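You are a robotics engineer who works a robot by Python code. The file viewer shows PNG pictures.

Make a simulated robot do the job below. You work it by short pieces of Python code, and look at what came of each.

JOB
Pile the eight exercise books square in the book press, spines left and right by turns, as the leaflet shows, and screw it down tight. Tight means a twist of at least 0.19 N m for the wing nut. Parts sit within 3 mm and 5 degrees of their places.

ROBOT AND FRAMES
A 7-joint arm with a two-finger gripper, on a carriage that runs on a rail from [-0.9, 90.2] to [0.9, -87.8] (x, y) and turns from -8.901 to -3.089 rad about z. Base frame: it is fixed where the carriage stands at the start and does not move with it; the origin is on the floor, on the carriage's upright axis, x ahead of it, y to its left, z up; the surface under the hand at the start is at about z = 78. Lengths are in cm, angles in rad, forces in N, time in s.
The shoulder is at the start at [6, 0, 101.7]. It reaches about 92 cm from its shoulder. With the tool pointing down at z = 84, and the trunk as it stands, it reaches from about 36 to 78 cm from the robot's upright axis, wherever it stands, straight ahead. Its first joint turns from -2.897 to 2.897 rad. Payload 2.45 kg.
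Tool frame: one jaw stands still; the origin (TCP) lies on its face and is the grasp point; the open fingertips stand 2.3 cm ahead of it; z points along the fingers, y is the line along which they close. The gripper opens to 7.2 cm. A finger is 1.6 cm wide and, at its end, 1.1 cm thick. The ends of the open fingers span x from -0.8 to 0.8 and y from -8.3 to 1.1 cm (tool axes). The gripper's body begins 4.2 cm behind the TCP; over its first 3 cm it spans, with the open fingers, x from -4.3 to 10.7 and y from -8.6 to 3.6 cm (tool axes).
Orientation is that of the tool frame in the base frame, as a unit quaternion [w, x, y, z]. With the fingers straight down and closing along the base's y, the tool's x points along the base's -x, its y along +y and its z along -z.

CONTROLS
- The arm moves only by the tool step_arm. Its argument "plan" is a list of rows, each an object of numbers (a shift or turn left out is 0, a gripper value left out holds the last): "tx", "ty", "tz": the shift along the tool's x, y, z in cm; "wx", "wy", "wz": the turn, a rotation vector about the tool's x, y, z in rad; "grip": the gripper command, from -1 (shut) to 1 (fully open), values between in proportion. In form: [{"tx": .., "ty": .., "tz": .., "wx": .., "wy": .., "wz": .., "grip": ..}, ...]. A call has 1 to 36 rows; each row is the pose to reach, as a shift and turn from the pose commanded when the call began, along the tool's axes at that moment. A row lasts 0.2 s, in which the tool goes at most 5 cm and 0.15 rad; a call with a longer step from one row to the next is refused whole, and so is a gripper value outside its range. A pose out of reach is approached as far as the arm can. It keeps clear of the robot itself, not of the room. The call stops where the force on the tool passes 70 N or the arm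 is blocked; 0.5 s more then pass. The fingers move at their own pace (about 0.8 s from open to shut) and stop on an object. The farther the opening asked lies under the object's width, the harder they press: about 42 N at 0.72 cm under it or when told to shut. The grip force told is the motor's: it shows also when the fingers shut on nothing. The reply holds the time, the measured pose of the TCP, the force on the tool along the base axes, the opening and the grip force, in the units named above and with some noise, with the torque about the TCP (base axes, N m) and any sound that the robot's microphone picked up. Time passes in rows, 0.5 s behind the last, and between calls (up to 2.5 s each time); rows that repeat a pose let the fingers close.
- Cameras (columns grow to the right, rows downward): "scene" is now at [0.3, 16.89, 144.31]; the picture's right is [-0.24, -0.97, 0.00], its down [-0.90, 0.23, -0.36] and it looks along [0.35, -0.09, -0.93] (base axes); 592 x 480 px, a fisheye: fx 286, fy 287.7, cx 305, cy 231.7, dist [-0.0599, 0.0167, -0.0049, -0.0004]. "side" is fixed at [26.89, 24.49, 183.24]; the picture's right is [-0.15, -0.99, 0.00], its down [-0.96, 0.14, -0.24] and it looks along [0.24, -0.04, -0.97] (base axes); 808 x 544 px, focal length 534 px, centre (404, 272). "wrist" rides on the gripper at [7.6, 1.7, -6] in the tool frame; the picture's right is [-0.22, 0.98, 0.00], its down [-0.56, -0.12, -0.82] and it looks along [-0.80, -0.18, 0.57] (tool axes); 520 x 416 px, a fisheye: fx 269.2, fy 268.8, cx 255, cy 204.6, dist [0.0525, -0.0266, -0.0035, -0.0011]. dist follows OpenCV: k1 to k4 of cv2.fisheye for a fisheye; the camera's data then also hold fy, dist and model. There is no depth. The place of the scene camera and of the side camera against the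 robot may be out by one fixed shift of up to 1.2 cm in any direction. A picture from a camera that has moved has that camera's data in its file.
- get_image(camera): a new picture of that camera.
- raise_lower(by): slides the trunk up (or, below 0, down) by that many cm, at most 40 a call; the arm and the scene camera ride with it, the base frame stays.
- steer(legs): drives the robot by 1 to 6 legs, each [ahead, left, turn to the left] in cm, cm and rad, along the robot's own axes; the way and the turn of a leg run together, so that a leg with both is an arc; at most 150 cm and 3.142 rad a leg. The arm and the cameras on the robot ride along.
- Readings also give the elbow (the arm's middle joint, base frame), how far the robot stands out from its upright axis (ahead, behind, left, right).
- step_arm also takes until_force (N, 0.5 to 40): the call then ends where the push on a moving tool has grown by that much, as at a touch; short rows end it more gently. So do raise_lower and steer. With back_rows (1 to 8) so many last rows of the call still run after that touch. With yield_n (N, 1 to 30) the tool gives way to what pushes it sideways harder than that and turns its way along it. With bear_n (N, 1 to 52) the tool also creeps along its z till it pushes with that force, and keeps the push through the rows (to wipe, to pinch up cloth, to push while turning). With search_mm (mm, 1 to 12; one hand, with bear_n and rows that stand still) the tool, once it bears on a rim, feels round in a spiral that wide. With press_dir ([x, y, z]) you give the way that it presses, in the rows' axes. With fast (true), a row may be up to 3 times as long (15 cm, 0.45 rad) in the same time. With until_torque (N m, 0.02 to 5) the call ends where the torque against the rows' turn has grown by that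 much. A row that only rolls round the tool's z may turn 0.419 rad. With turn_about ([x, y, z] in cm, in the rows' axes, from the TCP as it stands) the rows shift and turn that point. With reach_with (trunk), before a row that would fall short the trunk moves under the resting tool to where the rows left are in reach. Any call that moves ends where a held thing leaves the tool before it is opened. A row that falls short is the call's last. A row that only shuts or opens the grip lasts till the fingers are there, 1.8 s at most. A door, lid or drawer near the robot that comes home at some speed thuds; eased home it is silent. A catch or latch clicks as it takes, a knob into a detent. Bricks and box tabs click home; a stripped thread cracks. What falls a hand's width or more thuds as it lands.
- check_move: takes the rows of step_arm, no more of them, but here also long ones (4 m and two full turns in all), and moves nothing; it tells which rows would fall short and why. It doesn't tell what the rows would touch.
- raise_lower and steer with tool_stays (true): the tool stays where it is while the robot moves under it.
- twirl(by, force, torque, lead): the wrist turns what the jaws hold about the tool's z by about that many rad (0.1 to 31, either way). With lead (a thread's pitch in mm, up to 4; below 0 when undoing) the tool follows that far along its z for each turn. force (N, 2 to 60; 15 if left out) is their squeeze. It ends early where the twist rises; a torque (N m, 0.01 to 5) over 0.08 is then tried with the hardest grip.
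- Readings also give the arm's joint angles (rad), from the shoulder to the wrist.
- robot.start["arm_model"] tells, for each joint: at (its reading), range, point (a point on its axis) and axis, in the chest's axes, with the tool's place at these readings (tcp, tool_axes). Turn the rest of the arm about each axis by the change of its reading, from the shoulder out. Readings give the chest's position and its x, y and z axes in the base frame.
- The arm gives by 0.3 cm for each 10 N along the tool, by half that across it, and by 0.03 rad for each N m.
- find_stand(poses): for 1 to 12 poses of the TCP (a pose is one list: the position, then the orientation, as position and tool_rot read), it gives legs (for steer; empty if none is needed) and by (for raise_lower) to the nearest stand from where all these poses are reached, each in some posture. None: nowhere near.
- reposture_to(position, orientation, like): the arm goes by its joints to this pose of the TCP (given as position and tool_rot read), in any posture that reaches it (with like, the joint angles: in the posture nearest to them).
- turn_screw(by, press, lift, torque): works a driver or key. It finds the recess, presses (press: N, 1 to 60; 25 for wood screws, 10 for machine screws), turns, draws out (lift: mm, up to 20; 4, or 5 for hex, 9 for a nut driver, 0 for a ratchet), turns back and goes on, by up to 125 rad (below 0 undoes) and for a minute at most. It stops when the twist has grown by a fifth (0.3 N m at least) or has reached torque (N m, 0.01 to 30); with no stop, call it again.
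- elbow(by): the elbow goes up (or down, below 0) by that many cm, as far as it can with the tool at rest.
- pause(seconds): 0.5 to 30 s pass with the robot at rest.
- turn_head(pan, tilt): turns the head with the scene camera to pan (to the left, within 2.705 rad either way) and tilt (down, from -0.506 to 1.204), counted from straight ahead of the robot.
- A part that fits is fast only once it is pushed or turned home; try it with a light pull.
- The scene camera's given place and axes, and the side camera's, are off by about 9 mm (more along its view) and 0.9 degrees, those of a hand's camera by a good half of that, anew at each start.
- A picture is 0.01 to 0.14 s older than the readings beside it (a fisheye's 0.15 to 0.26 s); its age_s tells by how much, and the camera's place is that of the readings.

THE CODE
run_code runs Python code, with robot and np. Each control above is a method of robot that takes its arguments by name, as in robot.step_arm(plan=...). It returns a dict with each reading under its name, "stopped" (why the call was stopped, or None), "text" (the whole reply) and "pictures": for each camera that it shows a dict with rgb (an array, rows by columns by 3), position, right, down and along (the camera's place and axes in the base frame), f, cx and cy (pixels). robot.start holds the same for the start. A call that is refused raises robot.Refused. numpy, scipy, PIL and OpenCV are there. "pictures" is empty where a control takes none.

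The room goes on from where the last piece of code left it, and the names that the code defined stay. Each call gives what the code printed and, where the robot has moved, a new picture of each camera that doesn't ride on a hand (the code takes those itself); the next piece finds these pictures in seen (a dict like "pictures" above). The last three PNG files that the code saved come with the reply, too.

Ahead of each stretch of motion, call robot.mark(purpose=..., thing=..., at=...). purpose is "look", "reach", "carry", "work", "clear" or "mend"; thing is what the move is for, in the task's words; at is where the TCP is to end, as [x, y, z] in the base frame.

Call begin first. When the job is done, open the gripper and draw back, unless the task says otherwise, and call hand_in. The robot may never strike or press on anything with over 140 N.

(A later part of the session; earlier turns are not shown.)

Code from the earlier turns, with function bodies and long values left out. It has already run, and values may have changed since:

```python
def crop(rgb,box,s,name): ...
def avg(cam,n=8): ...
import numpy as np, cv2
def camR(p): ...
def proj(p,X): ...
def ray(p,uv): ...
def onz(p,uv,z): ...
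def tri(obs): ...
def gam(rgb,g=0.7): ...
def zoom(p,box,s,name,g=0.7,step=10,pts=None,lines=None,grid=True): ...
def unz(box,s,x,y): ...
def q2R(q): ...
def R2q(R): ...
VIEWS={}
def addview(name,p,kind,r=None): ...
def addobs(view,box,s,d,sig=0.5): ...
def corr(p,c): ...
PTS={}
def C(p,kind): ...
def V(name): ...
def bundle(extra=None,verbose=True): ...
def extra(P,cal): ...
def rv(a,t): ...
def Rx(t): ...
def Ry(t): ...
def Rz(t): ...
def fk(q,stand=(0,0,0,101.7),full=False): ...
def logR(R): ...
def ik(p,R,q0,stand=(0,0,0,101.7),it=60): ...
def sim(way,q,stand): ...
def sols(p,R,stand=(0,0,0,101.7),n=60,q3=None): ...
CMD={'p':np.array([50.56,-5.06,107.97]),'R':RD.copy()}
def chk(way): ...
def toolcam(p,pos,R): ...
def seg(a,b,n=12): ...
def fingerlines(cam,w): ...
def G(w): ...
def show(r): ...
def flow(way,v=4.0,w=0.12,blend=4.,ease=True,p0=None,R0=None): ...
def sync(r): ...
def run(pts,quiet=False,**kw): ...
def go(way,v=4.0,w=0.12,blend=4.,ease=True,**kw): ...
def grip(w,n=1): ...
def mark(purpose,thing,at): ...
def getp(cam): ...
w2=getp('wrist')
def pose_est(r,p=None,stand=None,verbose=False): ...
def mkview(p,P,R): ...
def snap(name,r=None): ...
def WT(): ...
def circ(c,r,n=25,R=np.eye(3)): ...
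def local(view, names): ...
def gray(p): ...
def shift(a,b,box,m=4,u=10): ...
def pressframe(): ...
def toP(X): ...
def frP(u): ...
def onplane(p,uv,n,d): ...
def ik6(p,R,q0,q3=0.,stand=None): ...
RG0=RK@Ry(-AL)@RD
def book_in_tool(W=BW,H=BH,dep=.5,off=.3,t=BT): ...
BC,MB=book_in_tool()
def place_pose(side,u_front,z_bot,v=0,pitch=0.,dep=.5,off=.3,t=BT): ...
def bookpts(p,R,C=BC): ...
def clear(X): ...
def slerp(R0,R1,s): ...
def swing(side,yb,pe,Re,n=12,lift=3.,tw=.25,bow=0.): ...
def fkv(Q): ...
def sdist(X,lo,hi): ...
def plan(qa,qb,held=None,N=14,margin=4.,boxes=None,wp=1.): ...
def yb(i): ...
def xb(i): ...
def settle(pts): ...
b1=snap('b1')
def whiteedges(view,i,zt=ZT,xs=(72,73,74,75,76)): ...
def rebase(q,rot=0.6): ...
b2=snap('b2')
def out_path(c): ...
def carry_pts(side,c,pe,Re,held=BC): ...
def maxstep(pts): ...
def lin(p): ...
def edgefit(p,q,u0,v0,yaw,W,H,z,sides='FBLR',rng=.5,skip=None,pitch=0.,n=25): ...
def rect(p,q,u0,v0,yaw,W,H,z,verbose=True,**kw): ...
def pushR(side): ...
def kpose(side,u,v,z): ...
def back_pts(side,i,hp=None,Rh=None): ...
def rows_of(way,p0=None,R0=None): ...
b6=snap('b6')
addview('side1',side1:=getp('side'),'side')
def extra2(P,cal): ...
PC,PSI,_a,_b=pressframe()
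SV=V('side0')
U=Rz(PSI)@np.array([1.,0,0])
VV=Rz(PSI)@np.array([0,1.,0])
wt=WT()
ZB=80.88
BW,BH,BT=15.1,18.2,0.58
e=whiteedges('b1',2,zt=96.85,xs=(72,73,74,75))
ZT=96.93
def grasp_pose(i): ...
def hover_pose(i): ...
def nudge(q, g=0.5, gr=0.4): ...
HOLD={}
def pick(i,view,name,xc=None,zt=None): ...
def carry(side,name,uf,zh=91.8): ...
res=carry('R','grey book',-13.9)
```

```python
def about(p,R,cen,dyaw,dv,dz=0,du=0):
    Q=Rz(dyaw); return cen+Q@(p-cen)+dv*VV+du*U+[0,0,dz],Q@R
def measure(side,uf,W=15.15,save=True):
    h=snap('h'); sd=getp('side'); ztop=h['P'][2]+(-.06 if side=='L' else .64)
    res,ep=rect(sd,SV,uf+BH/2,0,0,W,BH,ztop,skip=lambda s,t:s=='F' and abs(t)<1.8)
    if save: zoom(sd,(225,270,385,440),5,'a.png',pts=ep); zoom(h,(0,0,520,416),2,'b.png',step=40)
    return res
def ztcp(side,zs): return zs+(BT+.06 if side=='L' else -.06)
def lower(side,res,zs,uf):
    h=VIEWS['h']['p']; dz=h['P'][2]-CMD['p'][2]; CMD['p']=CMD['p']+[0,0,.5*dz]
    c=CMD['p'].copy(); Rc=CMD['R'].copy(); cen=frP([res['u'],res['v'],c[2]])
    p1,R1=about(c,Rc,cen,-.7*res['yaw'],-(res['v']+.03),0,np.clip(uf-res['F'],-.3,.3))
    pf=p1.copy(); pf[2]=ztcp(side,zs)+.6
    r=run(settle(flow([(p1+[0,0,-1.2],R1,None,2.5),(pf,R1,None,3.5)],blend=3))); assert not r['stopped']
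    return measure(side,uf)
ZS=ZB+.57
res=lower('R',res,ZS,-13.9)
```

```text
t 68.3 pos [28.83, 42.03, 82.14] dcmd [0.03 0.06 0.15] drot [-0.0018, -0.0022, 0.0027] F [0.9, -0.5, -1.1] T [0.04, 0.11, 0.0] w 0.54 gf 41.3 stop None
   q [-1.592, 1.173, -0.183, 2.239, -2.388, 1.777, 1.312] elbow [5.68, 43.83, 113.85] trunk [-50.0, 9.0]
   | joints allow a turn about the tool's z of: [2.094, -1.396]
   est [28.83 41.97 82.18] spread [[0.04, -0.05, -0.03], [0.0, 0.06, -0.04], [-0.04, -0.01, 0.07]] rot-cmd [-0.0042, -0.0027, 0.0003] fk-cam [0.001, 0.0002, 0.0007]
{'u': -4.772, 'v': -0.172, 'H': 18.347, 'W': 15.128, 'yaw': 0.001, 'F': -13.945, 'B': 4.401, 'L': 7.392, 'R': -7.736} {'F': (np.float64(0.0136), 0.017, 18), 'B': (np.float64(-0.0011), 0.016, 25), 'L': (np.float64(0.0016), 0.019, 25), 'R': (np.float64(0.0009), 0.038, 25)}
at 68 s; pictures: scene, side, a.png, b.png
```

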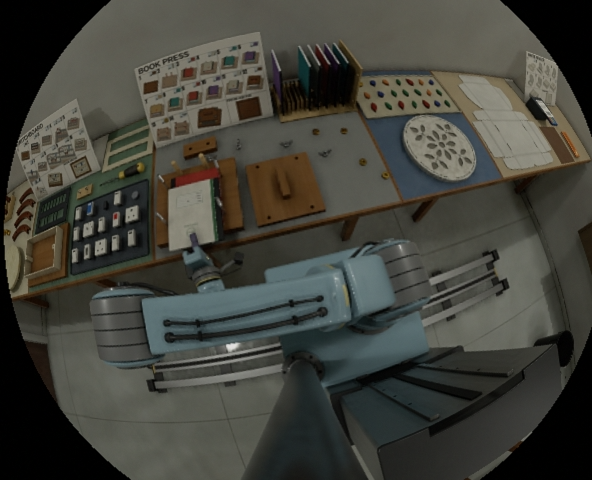

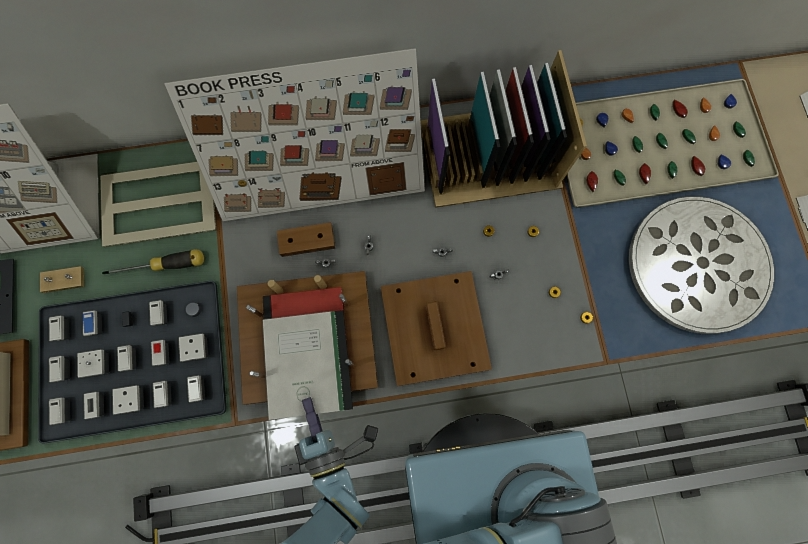

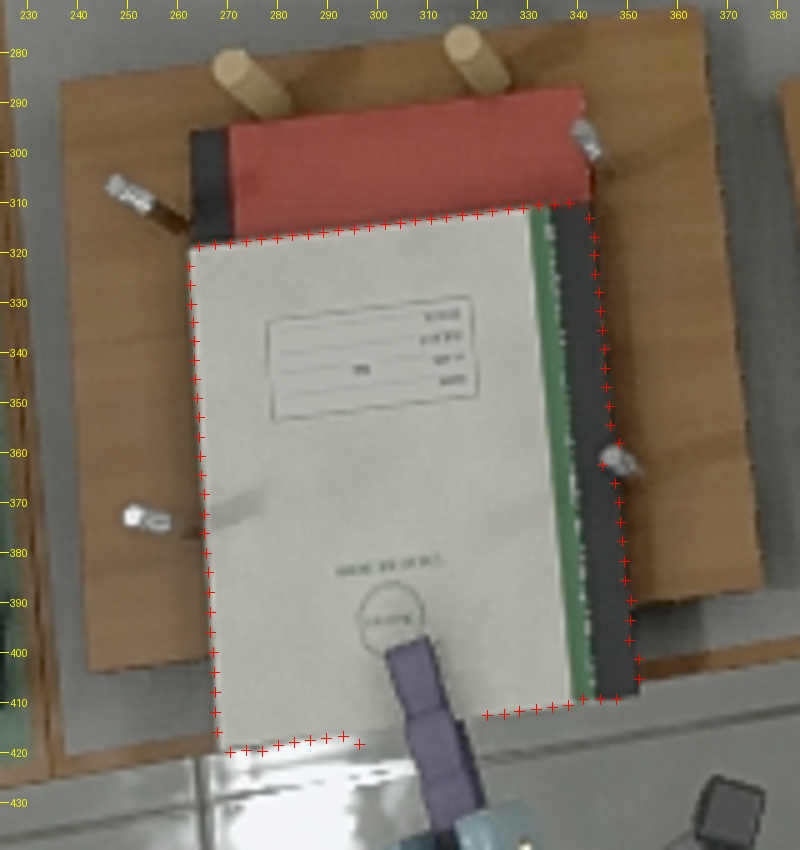

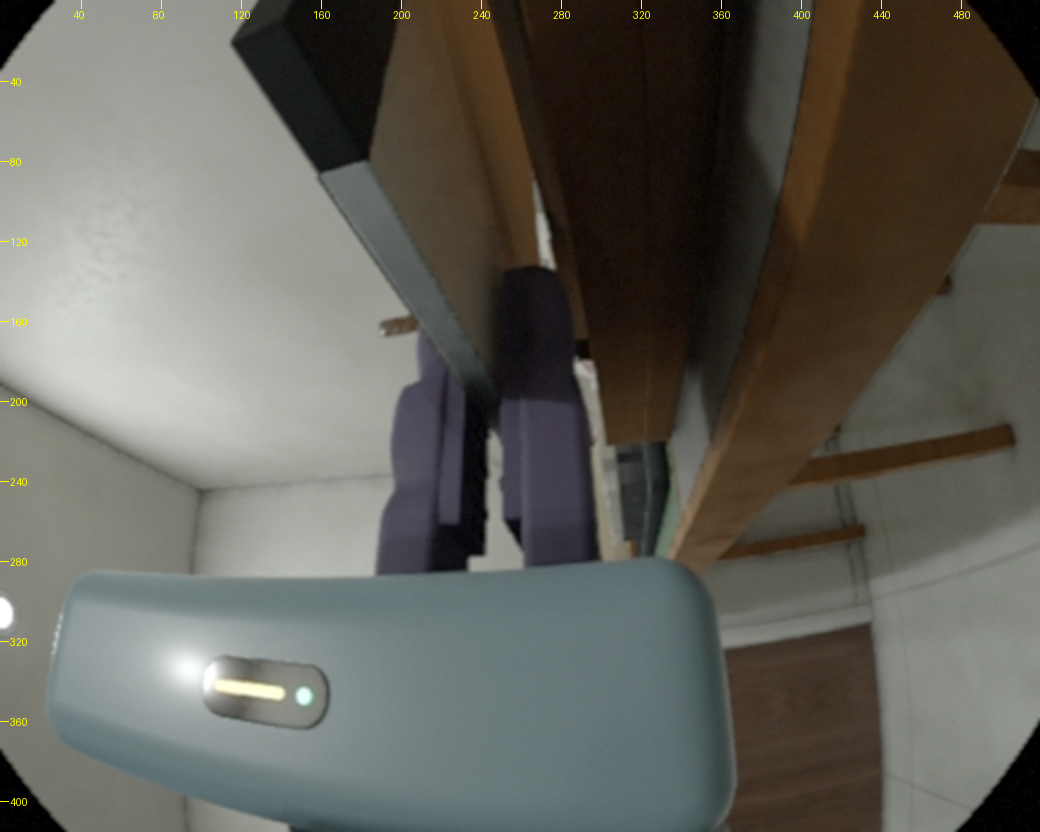

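```python
def setdown(side,res,zs,name,kz=0.):
    h=VIEWS['h']['p']; c=CMD['p'].copy(); Rc=CMD['R'].copy(); cen=frP([res['u'],res['v'],c[2]])
    dz=ztcp(side,zs)+.07-h['P'][2]
    p1,R1=about(c,Rc,cen,-.7*res['yaw'],-(res['v']+.03))
    pf=p1+[0,0,dz]; sg=1 if side=='L' else -1
    r=run([(p1+[0,0,dz*.45],R1),(p1+[0,0,dz*.85],R1),(pf,R1)]); assert not r['stopped']
    mark('clear',name,pf-3.8*U)
    Rp_=pushR(side); zk=zs+BT-.05+kz; uF=res['F']; p2=pf+[0,0,.3*sg]
    pts=[(pf,R1,G(1.3))]+flow([(p2-.4*U,R1,None,1.),(p2-3.8*U,R1,None,2.5),(kpose(side,uF-.8,0,zk),Rp_,None,2.5)],blend=1.2,p0=pf,R0=R1,w=.14)
    r=run(pts,quiet=True); assert not r['stopped']
    mark('work',name,kpose(side,-9.2,0,zk))
    r=run(flow([(kpose(side,uF+.3,0,zk),Rp_,None,.9),(kpose(side,-9.7,0,zk),Rp_,None,1.3),(kpose(side,-9.22,0,zk),Rp_,None,.4)],blend=2.5))
    HOLD.update(zk=zk,side=side,ku=-9.22)
    return result(zs)
def result(zs):
    h=snap('h'); sd=getp('side')
    res,ep=rect(sd,SV,0,0,0,15.15,BH,zs+BT,skip=lambda s,t:(s=='F' and abs(t)<1.6) or (s=='B' and abs(abs(t)-4.2)<1.) or (s in 'LR' and abs(abs(t)-5.8)<1.))
    zoom(sd,(225,265,385,425),6,'a.png',pts=ep); zoom(h,(0,0,520,416),2,'b.png',step=40)
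    return res
res=setdown('R',res,ZS,'grey book')
```

```text
t 69.0 pos [28.91, 42.06, 81.55] dcmd [ 0.1  -0.06  0.28] drot [-0.0006, -0.0051, -0.0015] F [-0.9, -1.3, 2.6] T [0.08, -0.1, -0.02] w 0.54 gf 41.5 stop None
   q [-1.592, 1.19, -0.183, 2.222, -2.384, 1.778, 1.311] elbow [5.76, 43.99, 113.44] trunk [-50.0, 9.0]
   | joints allow a turn about the tool's z of: [2.094, -1.396]
t 73.3 pos [30.93, 42.09, 83.58] dcmd [0.06 0.09 0.31] drot [0.0007, 0.0017, -0.0031] F [-0.6, 0.2, -0.4] T [0.04, 0.01, -0.01] w 1.27 gf 0.0 stop None
   q [-1.344, 0.946, 0.021, 2.21, -2.183, 1.47, 1.157] elbow [13.68, 39.1, 122.16] trunk [-50.0, 9.0]
   | joints allow a turn about the tool's z of: [2.443, -4.014]
   est [30.98 42.06 83.59] spread [[0.02, -0.05, 0.04], [-0.05, 0.03, -0.01], [0.03, 0.03, -0.03]] rot-cmd [-0.0003, 0.002, -0.0026] fk-cam [-0.0007, -0.0014, -0.0006]
{'u': 0.007, 'v': 0.001, 'H': 18.375, 'W': 15.28, 'yaw': -0.003, 'F': -9.18, 'B': 9.195, 'L': 7.641, 'R': -7.639} {'F': (np.float64(-0.0026), 0.019, 20), 'B': (np.float64(-0.0038), 0.014, 19), 'L': (np.float64(-0.004), 0.014, 19), 'R': (np.float64(0.0008), 0.045, 19)}
at 73 s; pictures: scene, side, a.png, b.png
```

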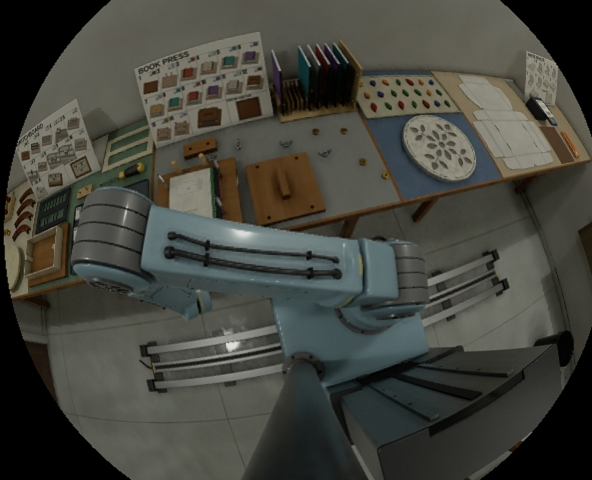

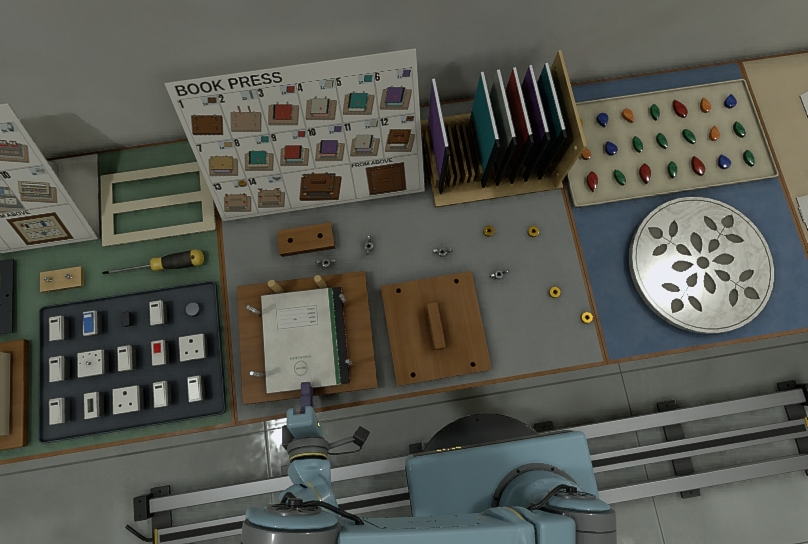

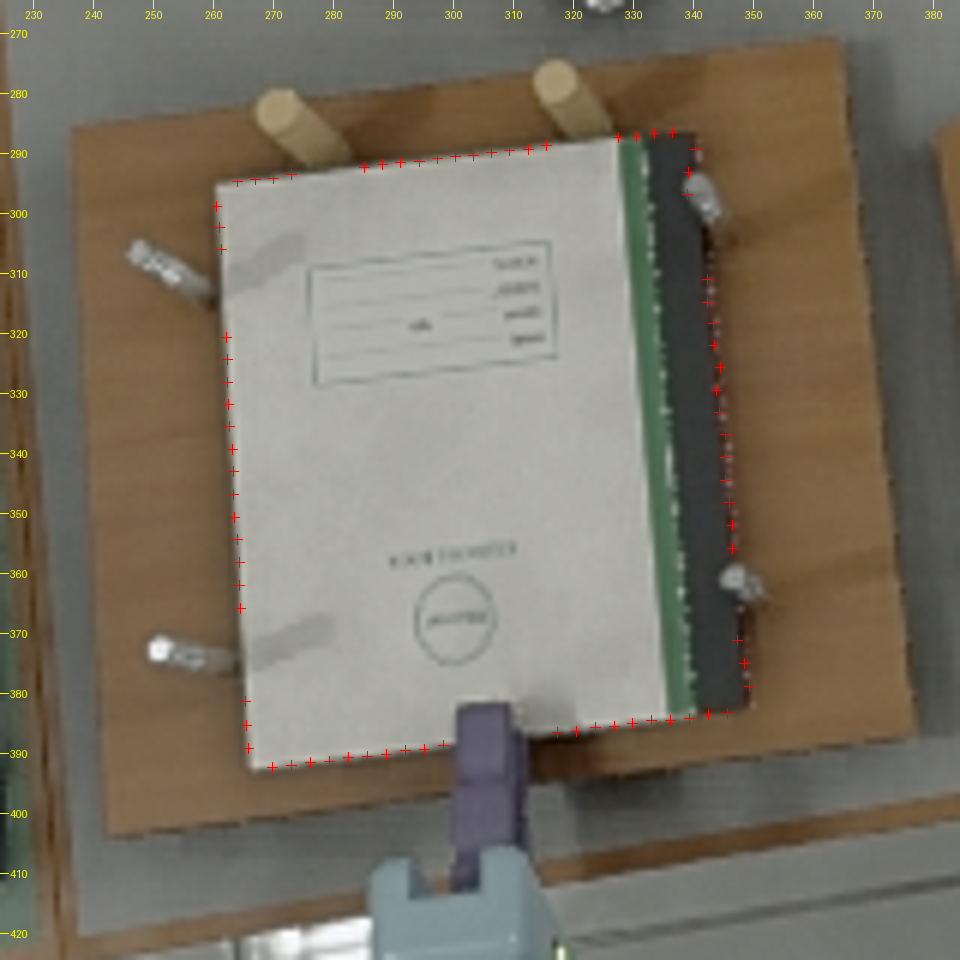

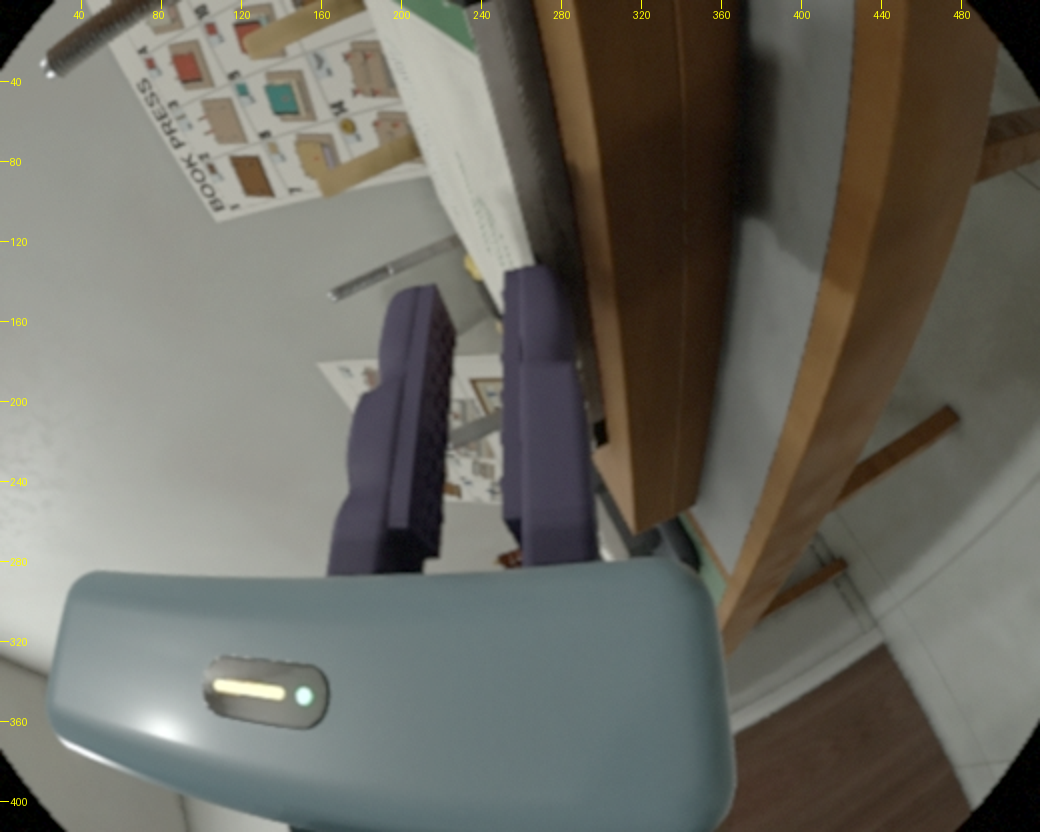

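```python
ZB=80.95
def ztcp(side,zs): return zs+(BT if side=='L' else 0)
def fetch(i,name,prev):
    pts=settle(back_pts(prev,i)); ck=robot.check_move(plan=rows_of(pts[:36]))['text']; print(len(pts),ck); assert 'every row' in ck
    mark('reach',name,grasp_pose(i))
    r=run(pts); assert not r['stopped']
    v=snap('v%d'%i); zoom(v,(100,0,400,300),2.5,'c.png',step=20)
nudge(VIEWS['h']['p'],.7,.4)
fetch(8,'teal book','R')
pick(8,'v8','teal book')
res=carry('L','teal book',-13.9)
```

```text
plan: len 74 cm, turn 2.22 rad, min q6 1.27, clear {'rack': 2.1, 'press': 2.1, 'plate': 8.8, 'leaf': 3.7, 'table': 4.2, 'chest': 5.7}
21 every row is in reach
t 77.7 pos [75.08, -9.13, 100.85] dcmd [0.17 0.03 0.35] drot [0.0044, 0.0037, 0.0045] F [0.2, -0.5, -1.2] T [0.0, 0.0, 0.02] w 1.27 gf 0.1 stop None
   q [0.271, 0.929, 0.148, 0.902, -0.454, 1.323, -0.553] elbow [39.59, -4.19, 123.01] trunk [-50.0, 9.0]
   | joints allow a turn about the tool's z of: [4.363, -2.618]
   est [ 75.08  -9.11 100.78] spread [[0.02, -0.01, -0.04], [0.0, -0.02, 0.07], [-0.02, 0.02, -0.03]] rot-cmd [0.0024, 0.0008, 0.0055] fk-cam [0.0004, -0.0002, -0.0006]
book y -9.972865216211027 model -9.857865216211026 tcp [ 75.08  -9.11 100.78]
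t 79.3 pos [75.66, -9.47, 96.35] dcmd [-0.08  0.12 -0.03] drot [0.001, -0.0003, -0.0019] F [0.2, -0.3, -0.1] T [-0.01, 0.03, 0.03] w 0.55 gf 40.3 stop None
   q [0.274, 0.984, 0.147, 0.922, -0.431, 1.23, -0.515] elbow [40.67, -4.12, 120.98] trunk [-50.0, 9.0]
   | joints allow a turn about the tool's z of: [4.189, -2.618]
   est [75.7  -9.47 96.39] spread [[0.04, -0.04, 0.01], [-0.04, 0.0, -0.04], [-0.0, 0.04, 0.03]] rot-cmd [0.0007, 0.0005, -0.0029] fk-cam [0.0008, -0.0004, 0.0005]
{'off': np.float64(0.39602644590530645), 'dep': np.float64(0.5636500556113617), 'yaw': np.float64(0.00047354970570014847), 'zk': 81.97999999999999, 'side': 'R', 'ku': -9.22}
plan: len 62 cm, turn 4.27 rad, min q6 0.93, clear {'rack': 2.1, 'press': 3.0, 'plate': 4.6, 'leaf': 10.7, 'table': 4.2, 'chest': 13.5}
37 every row is in reach
t 87.0 pos [28.79, 42.71, 92.22] dcmd [-0.06  0.26 -0.16] drot [-0.0029, 0.0013, -0.0001] F [-0.1, -0.2, -1.4] T [0.01, 0.11, -0.04] w 0.55 gf 40.8 stop None
   q [-1.354, 0.906, 0.119, 2.108, -2.194, 2.061, -2.391] elbow [12.85, 38.58, 123.72] trunk [-50.0, 9.0]
   | joints allow a turn about the tool's z of: [5.934, -0.698]
   est [28.79 42.75 92.25] spread [[0.0, -0.03, -0.01], [-0.0, -0.04, -0.03], [0.0, 0.06, 0.04]] rot-cmd [-0.0019, 0.0013, 0.0006] fk-cam [0.0002, -0.0008, -0.001]
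{'u': -4.882, 'v': 0.335, 'H': 18.31, 'W': 15.251, 'yaw': -0.002, 'F': -14.037, 'B': 4.272, 'L': 7.96, 'R': -7.291} {'F': (np.float64(0.0033), 0.015, 18), 'B': (np.float64(-0.002), 0.02, 25), 'L': (np.float64(-0.0023), 0.015, 25), 'R': (np.float64(-0.0032), 0.013, 25)}
at 87 s; pictures: scene, side, c.png, a.png, b.png
```

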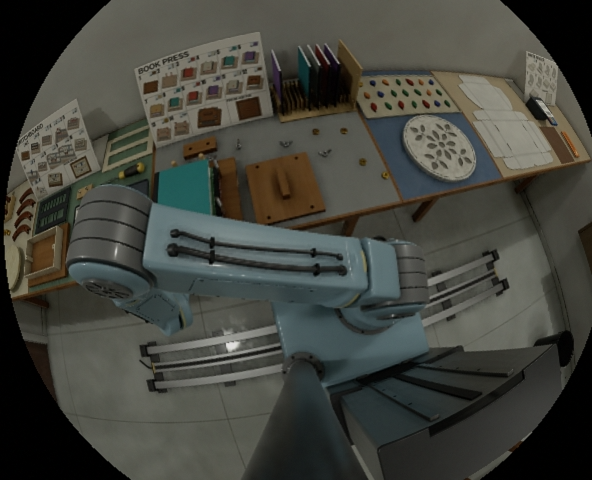

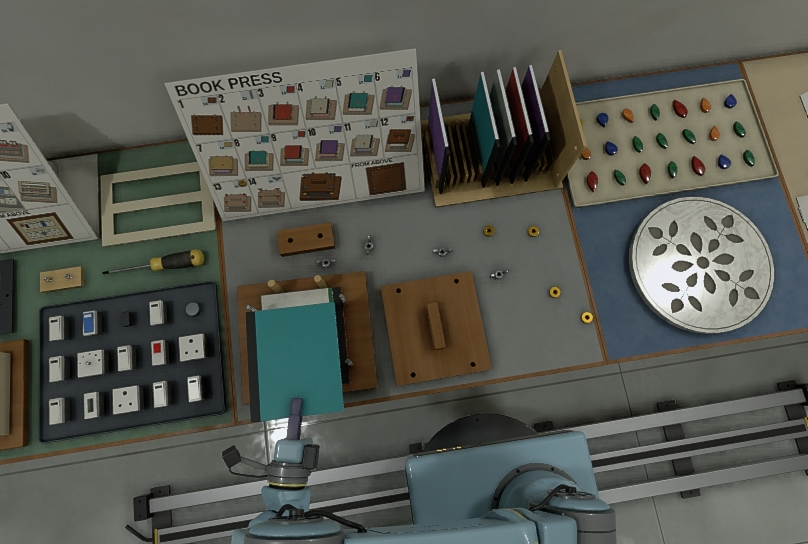

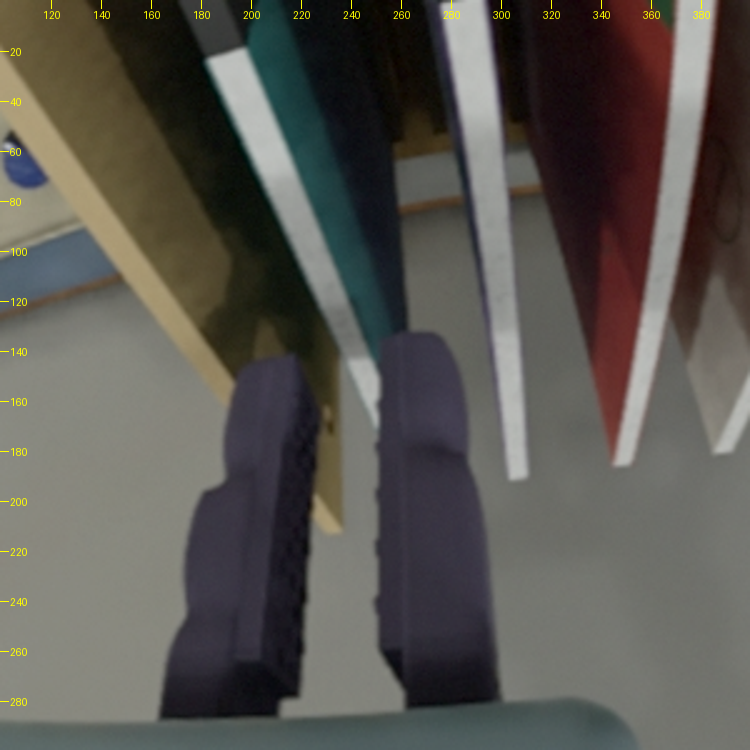

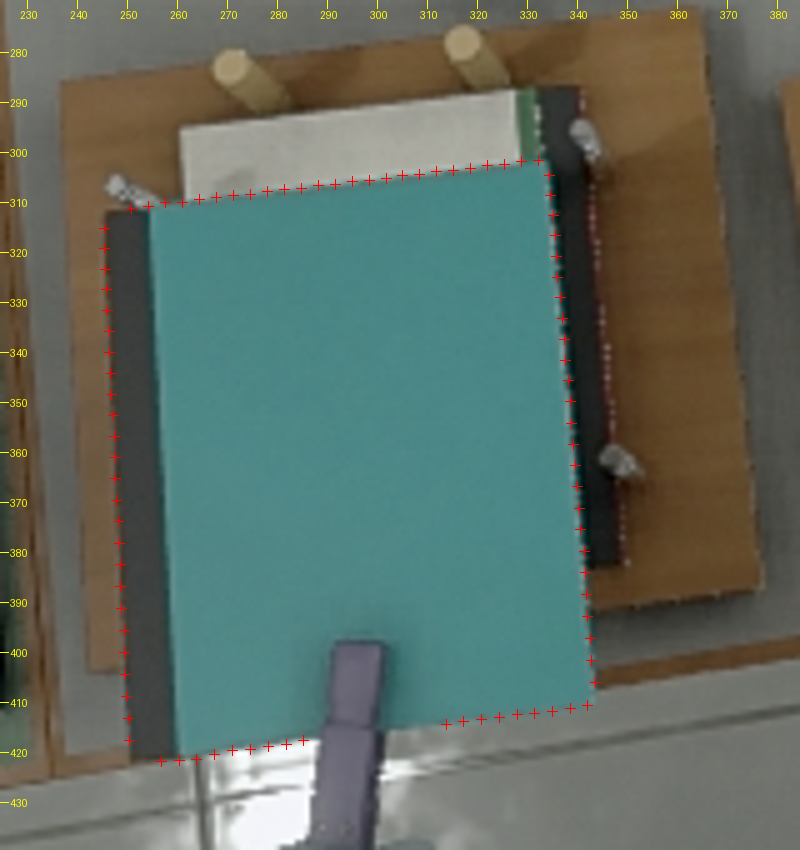

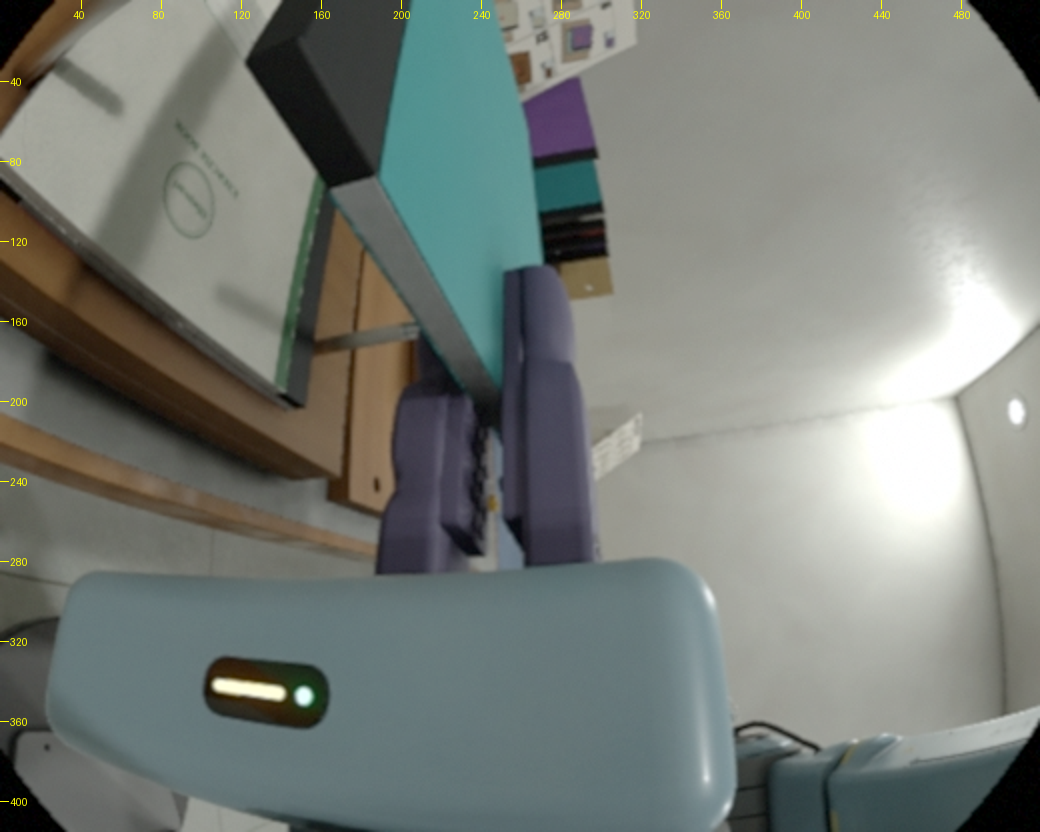

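```python
def lower(side,res,zs,uf):
    h=VIEWS['h']['p']; err=h['P']-CMD['p']; CMD['p']=CMD['p']+[0,0,.25*err[2]]
    c=CMD['p'].copy(); Rc=CMD['R'].copy(); cen=frP([res['u'],res['v'],c[2]])
    p1,R1=about(c,Rc,cen,-.6*res['yaw'],-(res['v']+.03-.5*err@VV),0,np.clip(uf-res['F']+.5*err@U,-.3,.3))
    pf=p1.copy(); pf[2]=ztcp(side,zs)+.6
    r=run(settle(flow([(p1+[0,0,-1.2],R1,None,2.5),(pf,R1,None,3.5)],blend=3))); assert not r['stopped']
    return measure(side,uf)
ZS=ZB+2*BT
res=lower('L',res,ZS,-13.95)
assert abs(res['v'])<.35 and abs(res['yaw'])<.02 and abs(res['W']-15.2)<.25
res=setdown('L',res,ZS,'teal book',kz=-.05)
```

```text
t 88.6 pos [28.75, 42.4, 82.86] dcmd [-0.15  0.18 -0.43] drot [-0.0026, 0.0033, 0.0006] F [0.0, 0.8, -0.5] T [-0.04, 0.1, 0.0] w 0.55 gf 41.2 stop None
   q [-1.344, 1.141, 0.122, 2.014, -2.22, 2.072, -2.257] elbow [14.05, 42.47, 114.98] trunk [-50.0, 9.0]
   | joints allow a turn about the tool's z of: [5.76, -0.873]
   est [28.87 42.48 82.87] spread [[0.05, -0.03, 0.03], [-0.12, -0.08, -0.01], [0.07, 0.11, -0.02]] rot-cmd [-0.0008, 0.0005, -0.0007] fk-cam [-0.0008, -0.0006, 0.0008]
{'u': -4.712, 'v': 0.122, 'H': 18.369, 'W': 15.253, 'yaw': 0.003, 'F': -13.896, 'B': 4.473, 'L': 7.749, 'R': -7.504} {'F': (np.float64(0.0113), 0.021, 18), 'B': (np.float64(0.0027), 0.018, 25), 'L': (np.float64(0.002), 0.026, 25), 'R': (np.float64(0.0034), 0.017, 25)}
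t 89.4 pos [28.93, 42.15, 82.91] dcmd [ 0.04  0.06 -0.27] drot [-0.0029, 0.0013, 0.0008] F [0.8, 0.6, -1.1] T [0.02, 0.14, 0.0] w 0.55 gf 40.9 stop None
   q [-1.34, 1.141, 0.122, 2.021, -2.22, 2.072, -2.25] elbow [14.19, 42.44, 115.14] trunk [-50.0, 9.0]
   | joints allow a turn about the tool's z of: [5.76, -0.873]
t 93.1 pos [31.41, 42.22, 85.07] dcmd [ 0.02  0.23 -0.22] drot [0.0003, -0.0043, -0.0051] F [0.2, 0.1, 0.3] T [-0.03, 0.02, 0.01] w 1.26 gf 0.1 stop None
   q [-1.108, 0.941, 0.298, 2.213, -2.346, 1.749, -2.178] elbow [20.44, 36.9, 122.51] trunk [-50.0, 9.0]
   | joints allow a turn about the tool's z of: [5.585, -1.222]
   est [31.39 42.21 85.03] spread [[-0.01, -0.02, -0.03], [0.02, 0.01, 0.04], [-0.01, 0.02, -0.02]] rot-cmd [0.0003, -0.002, -0.0059] fk-cam [-0.0003, -0.0003, 0.0004]
{'u': -0.037, 'v': -0.02, 'H': 18.311, 'W': 15.273, 'yaw': -0.007, 'F': -9.192, 'B': 9.118, 'L': 7.617, 'R': -7.656} {'F': (np.float64(-0.0047), 0.016, 20), 'B': (np.float64(-0.0048), 0.011, 19), 'L': (np.float64(-0.009), 0.023, 19), 'R': (np.float64(-0.0091), 0.017, 19)}
at 93 s; pictures: scene, side, a.png, b.png
```

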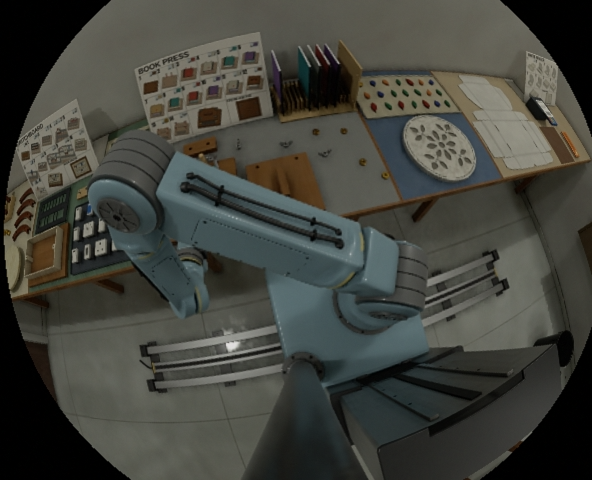

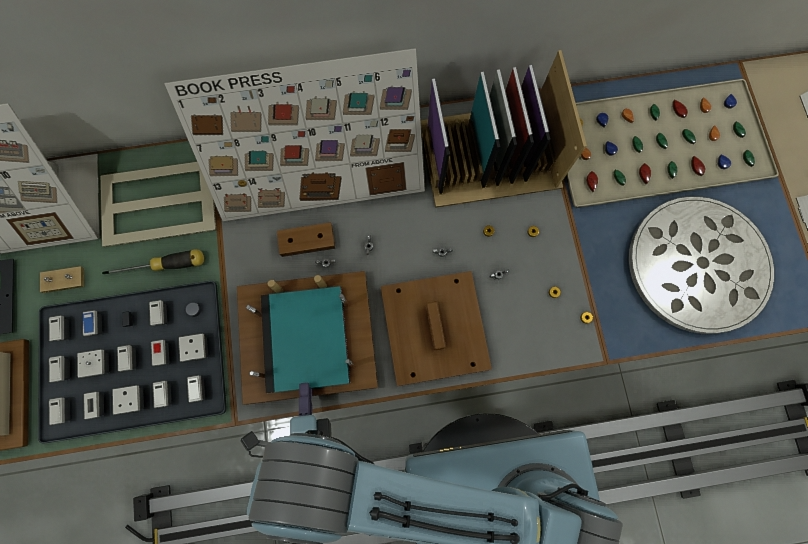

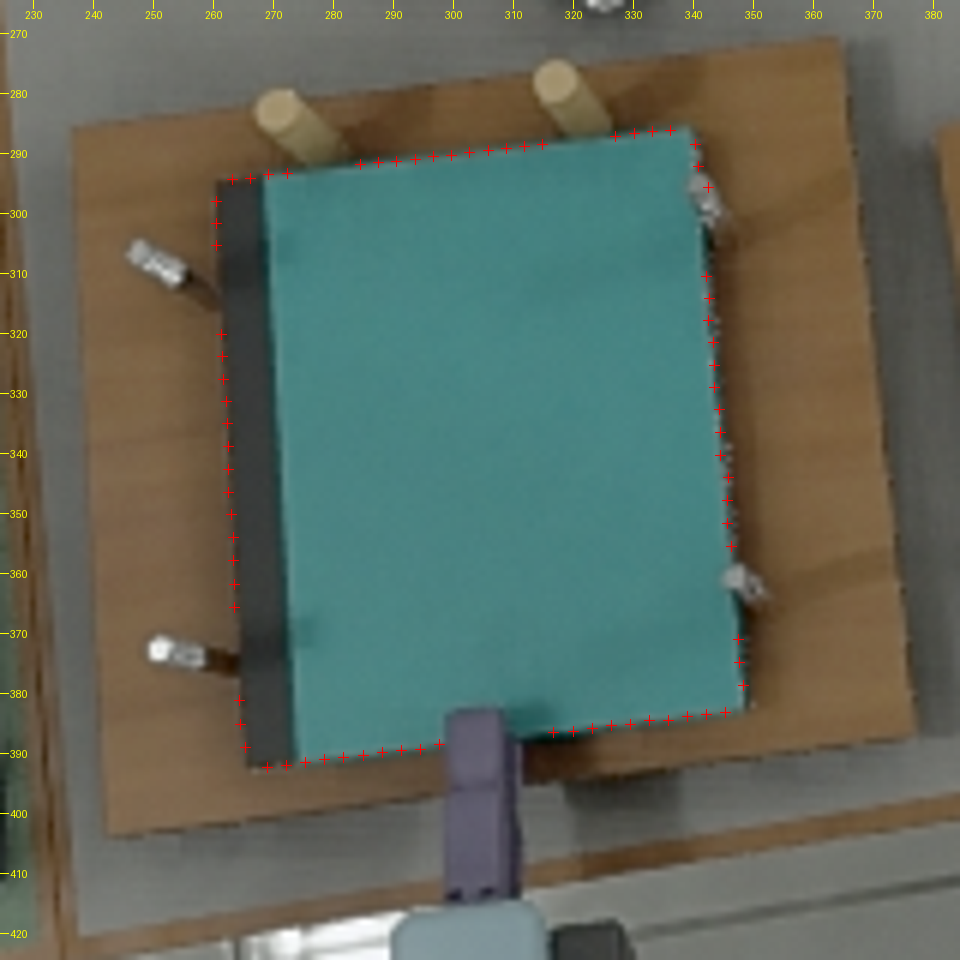

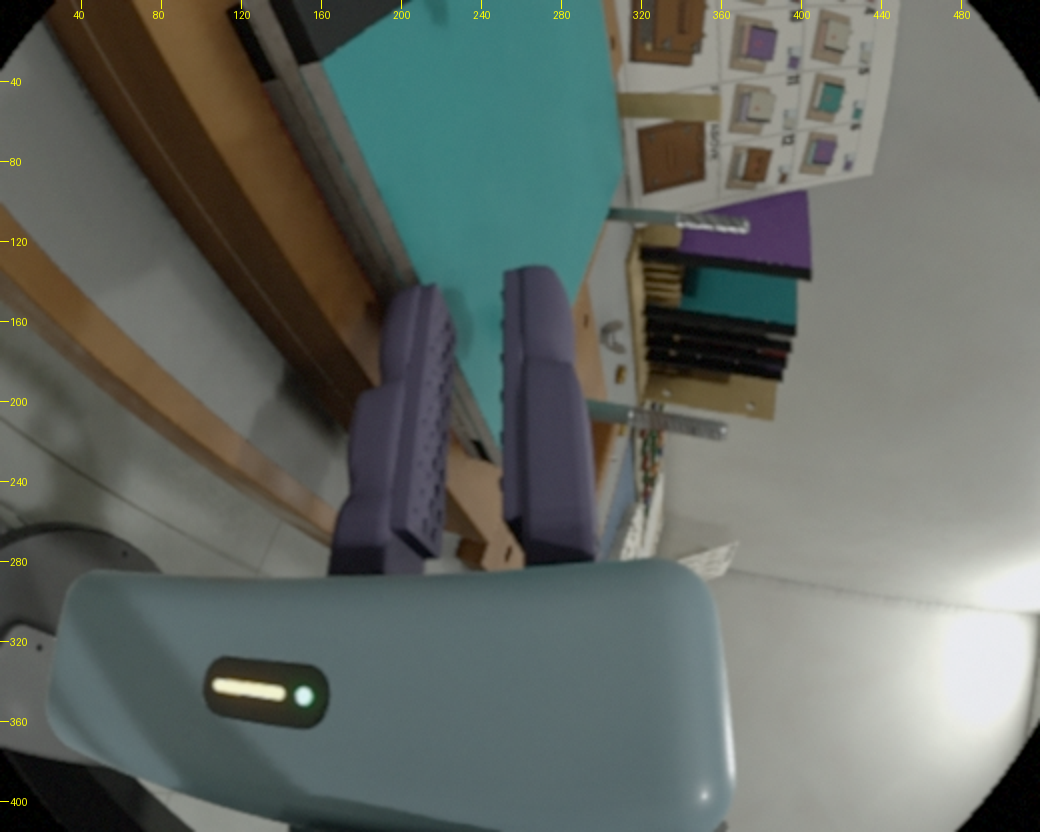

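```python
nudge(VIEWS['h']['p'],.7,.4)
fetch(7,'purple book','L')
pick(7,'v7','purple book')
res=carry('R','purple book',-13.9)
```

```text
plan: len 71 cm, turn 4.47 rad, min q6 1.24, clear {'rack': 2.1, 'press': 2.2, 'plate': 14.2, 'leaf': 3.0, 'table': 4.4, 'chest': 11.7}
35 every row is in reach
t 100.5 pos [74.85, -6.18, 100.55] dcmd [-0.06 -0.04  0.05] drot [-0.0014, -0.0023, 0.0019] F [-0.3, 0.3, 1.0] T [0.01, 0.02, 0.04] w 1.26 gf 0.0 stop None
   q [0.365, 0.935, 0.471, 0.967, -0.763, 1.312, -0.347] elbow [38.87, -5.72, 123.23] trunk [-50.0, 9.0]
   | joints allow a turn about the tool's z of: [4.363, -2.793]
   est [ 74.84  -6.21 100.52] spread [[0.05, -0.12, -0.01], [0.01, 0.03, 0.03], [-0.06, 0.09, -0.02]] rot-cmd [-0.0026, -0.0014, 0.0016] fk-cam [-0.0022, -0.0012, -0.0001]
book y -6.800297263303592 model -6.840297263303592 tcp [ 74.84  -6.21 100.52]
t 102.1 pos [75.76, -6.48, 96.54] dcmd [ 0.01 -0.06  0.16] drot [-0.0014, -0.0003, 0.0019] F [0.4, 0.5, -0.4] T [-0.05, -0.03, 0.0] w 0.58 gf 40.3 stop None
   q [0.372, 1.004, 0.501, 0.963, -0.799, 1.251, -0.302] elbow [40.12, -6.46, 120.71] trunk [-50.0, 9.0]
   | joints allow a turn about the tool's z of: [4.189, -2.793]
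   est [75.78 -6.41 96.47] spread [[0.06, -0.02, -0.03], [-0.02, -0.07, 0.07], [-0.04, 0.09, -0.04]] rot-cmd [-0.0049, -0.0008, 0.0027] fk-cam [0.0016, -0.0021, -0.0002]
{'off': np.float64(0.3198280898423036), 'dep': np.float64(0.48307841676593455), 'yaw': np.float64(-0.0008416123322682406), 'zk': 82.59, 'side': 'L', 'ku': -9.22}
plan: len 59 cm, turn 2.46 rad, min q6 0.91, clear {'rack': 2.1, 'press': 3.0, 'plate': 5.9, 'leaf': 11.1, 'table': 4.9, 'chest': 6.5}
25 every row is in reach
t 107.5 pos [28.63, 41.81, 92.09] dcmd [-0.12  0.07  0.29] drot [-0.0002, 0.002, 0.0057] F [-0.3, 0.4, -1.3] T [-0.01, 0.09, -0.01] w 0.58 gf 41.1 stop None
   q [-1.318, 0.881, 0.131, 2.37, -2.625, 2.098, 0.922] elbow [13.77, 37.48, 124.64] trunk [-50.0, 9.0]
   | joints allow a turn about the tool's z of: [2.269, -2.967]
   est [28.6  41.8  92.07] spread [[-0.0, 0.01, 0.01], [0.03, 0.01, 0.02], [-0.03, -0.03, -0.03]] rot-cmd [0.0, 0.003, 0.0046] fk-cam [0.0021, 0.0002, 0.002]
{'u': -4.98, 'v': -0.297, 'H': 18.24, 'W': 15.218, 'yaw': -0.002, 'F': -14.1, 'B': 4.14, 'L': 7.312, 'R': -7.906} {'F': (np.float64(-0.0027), 0.02, 18), 'B': (np.float64(-0.002), 0.024, 25), 'L': (np.float64(-0.0027), 0.016, 25), 'R': (np.float64(0.0012), 0.016, 25)}
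at 108 s; pictures: scene, side, c.png, a.png, b.png
```

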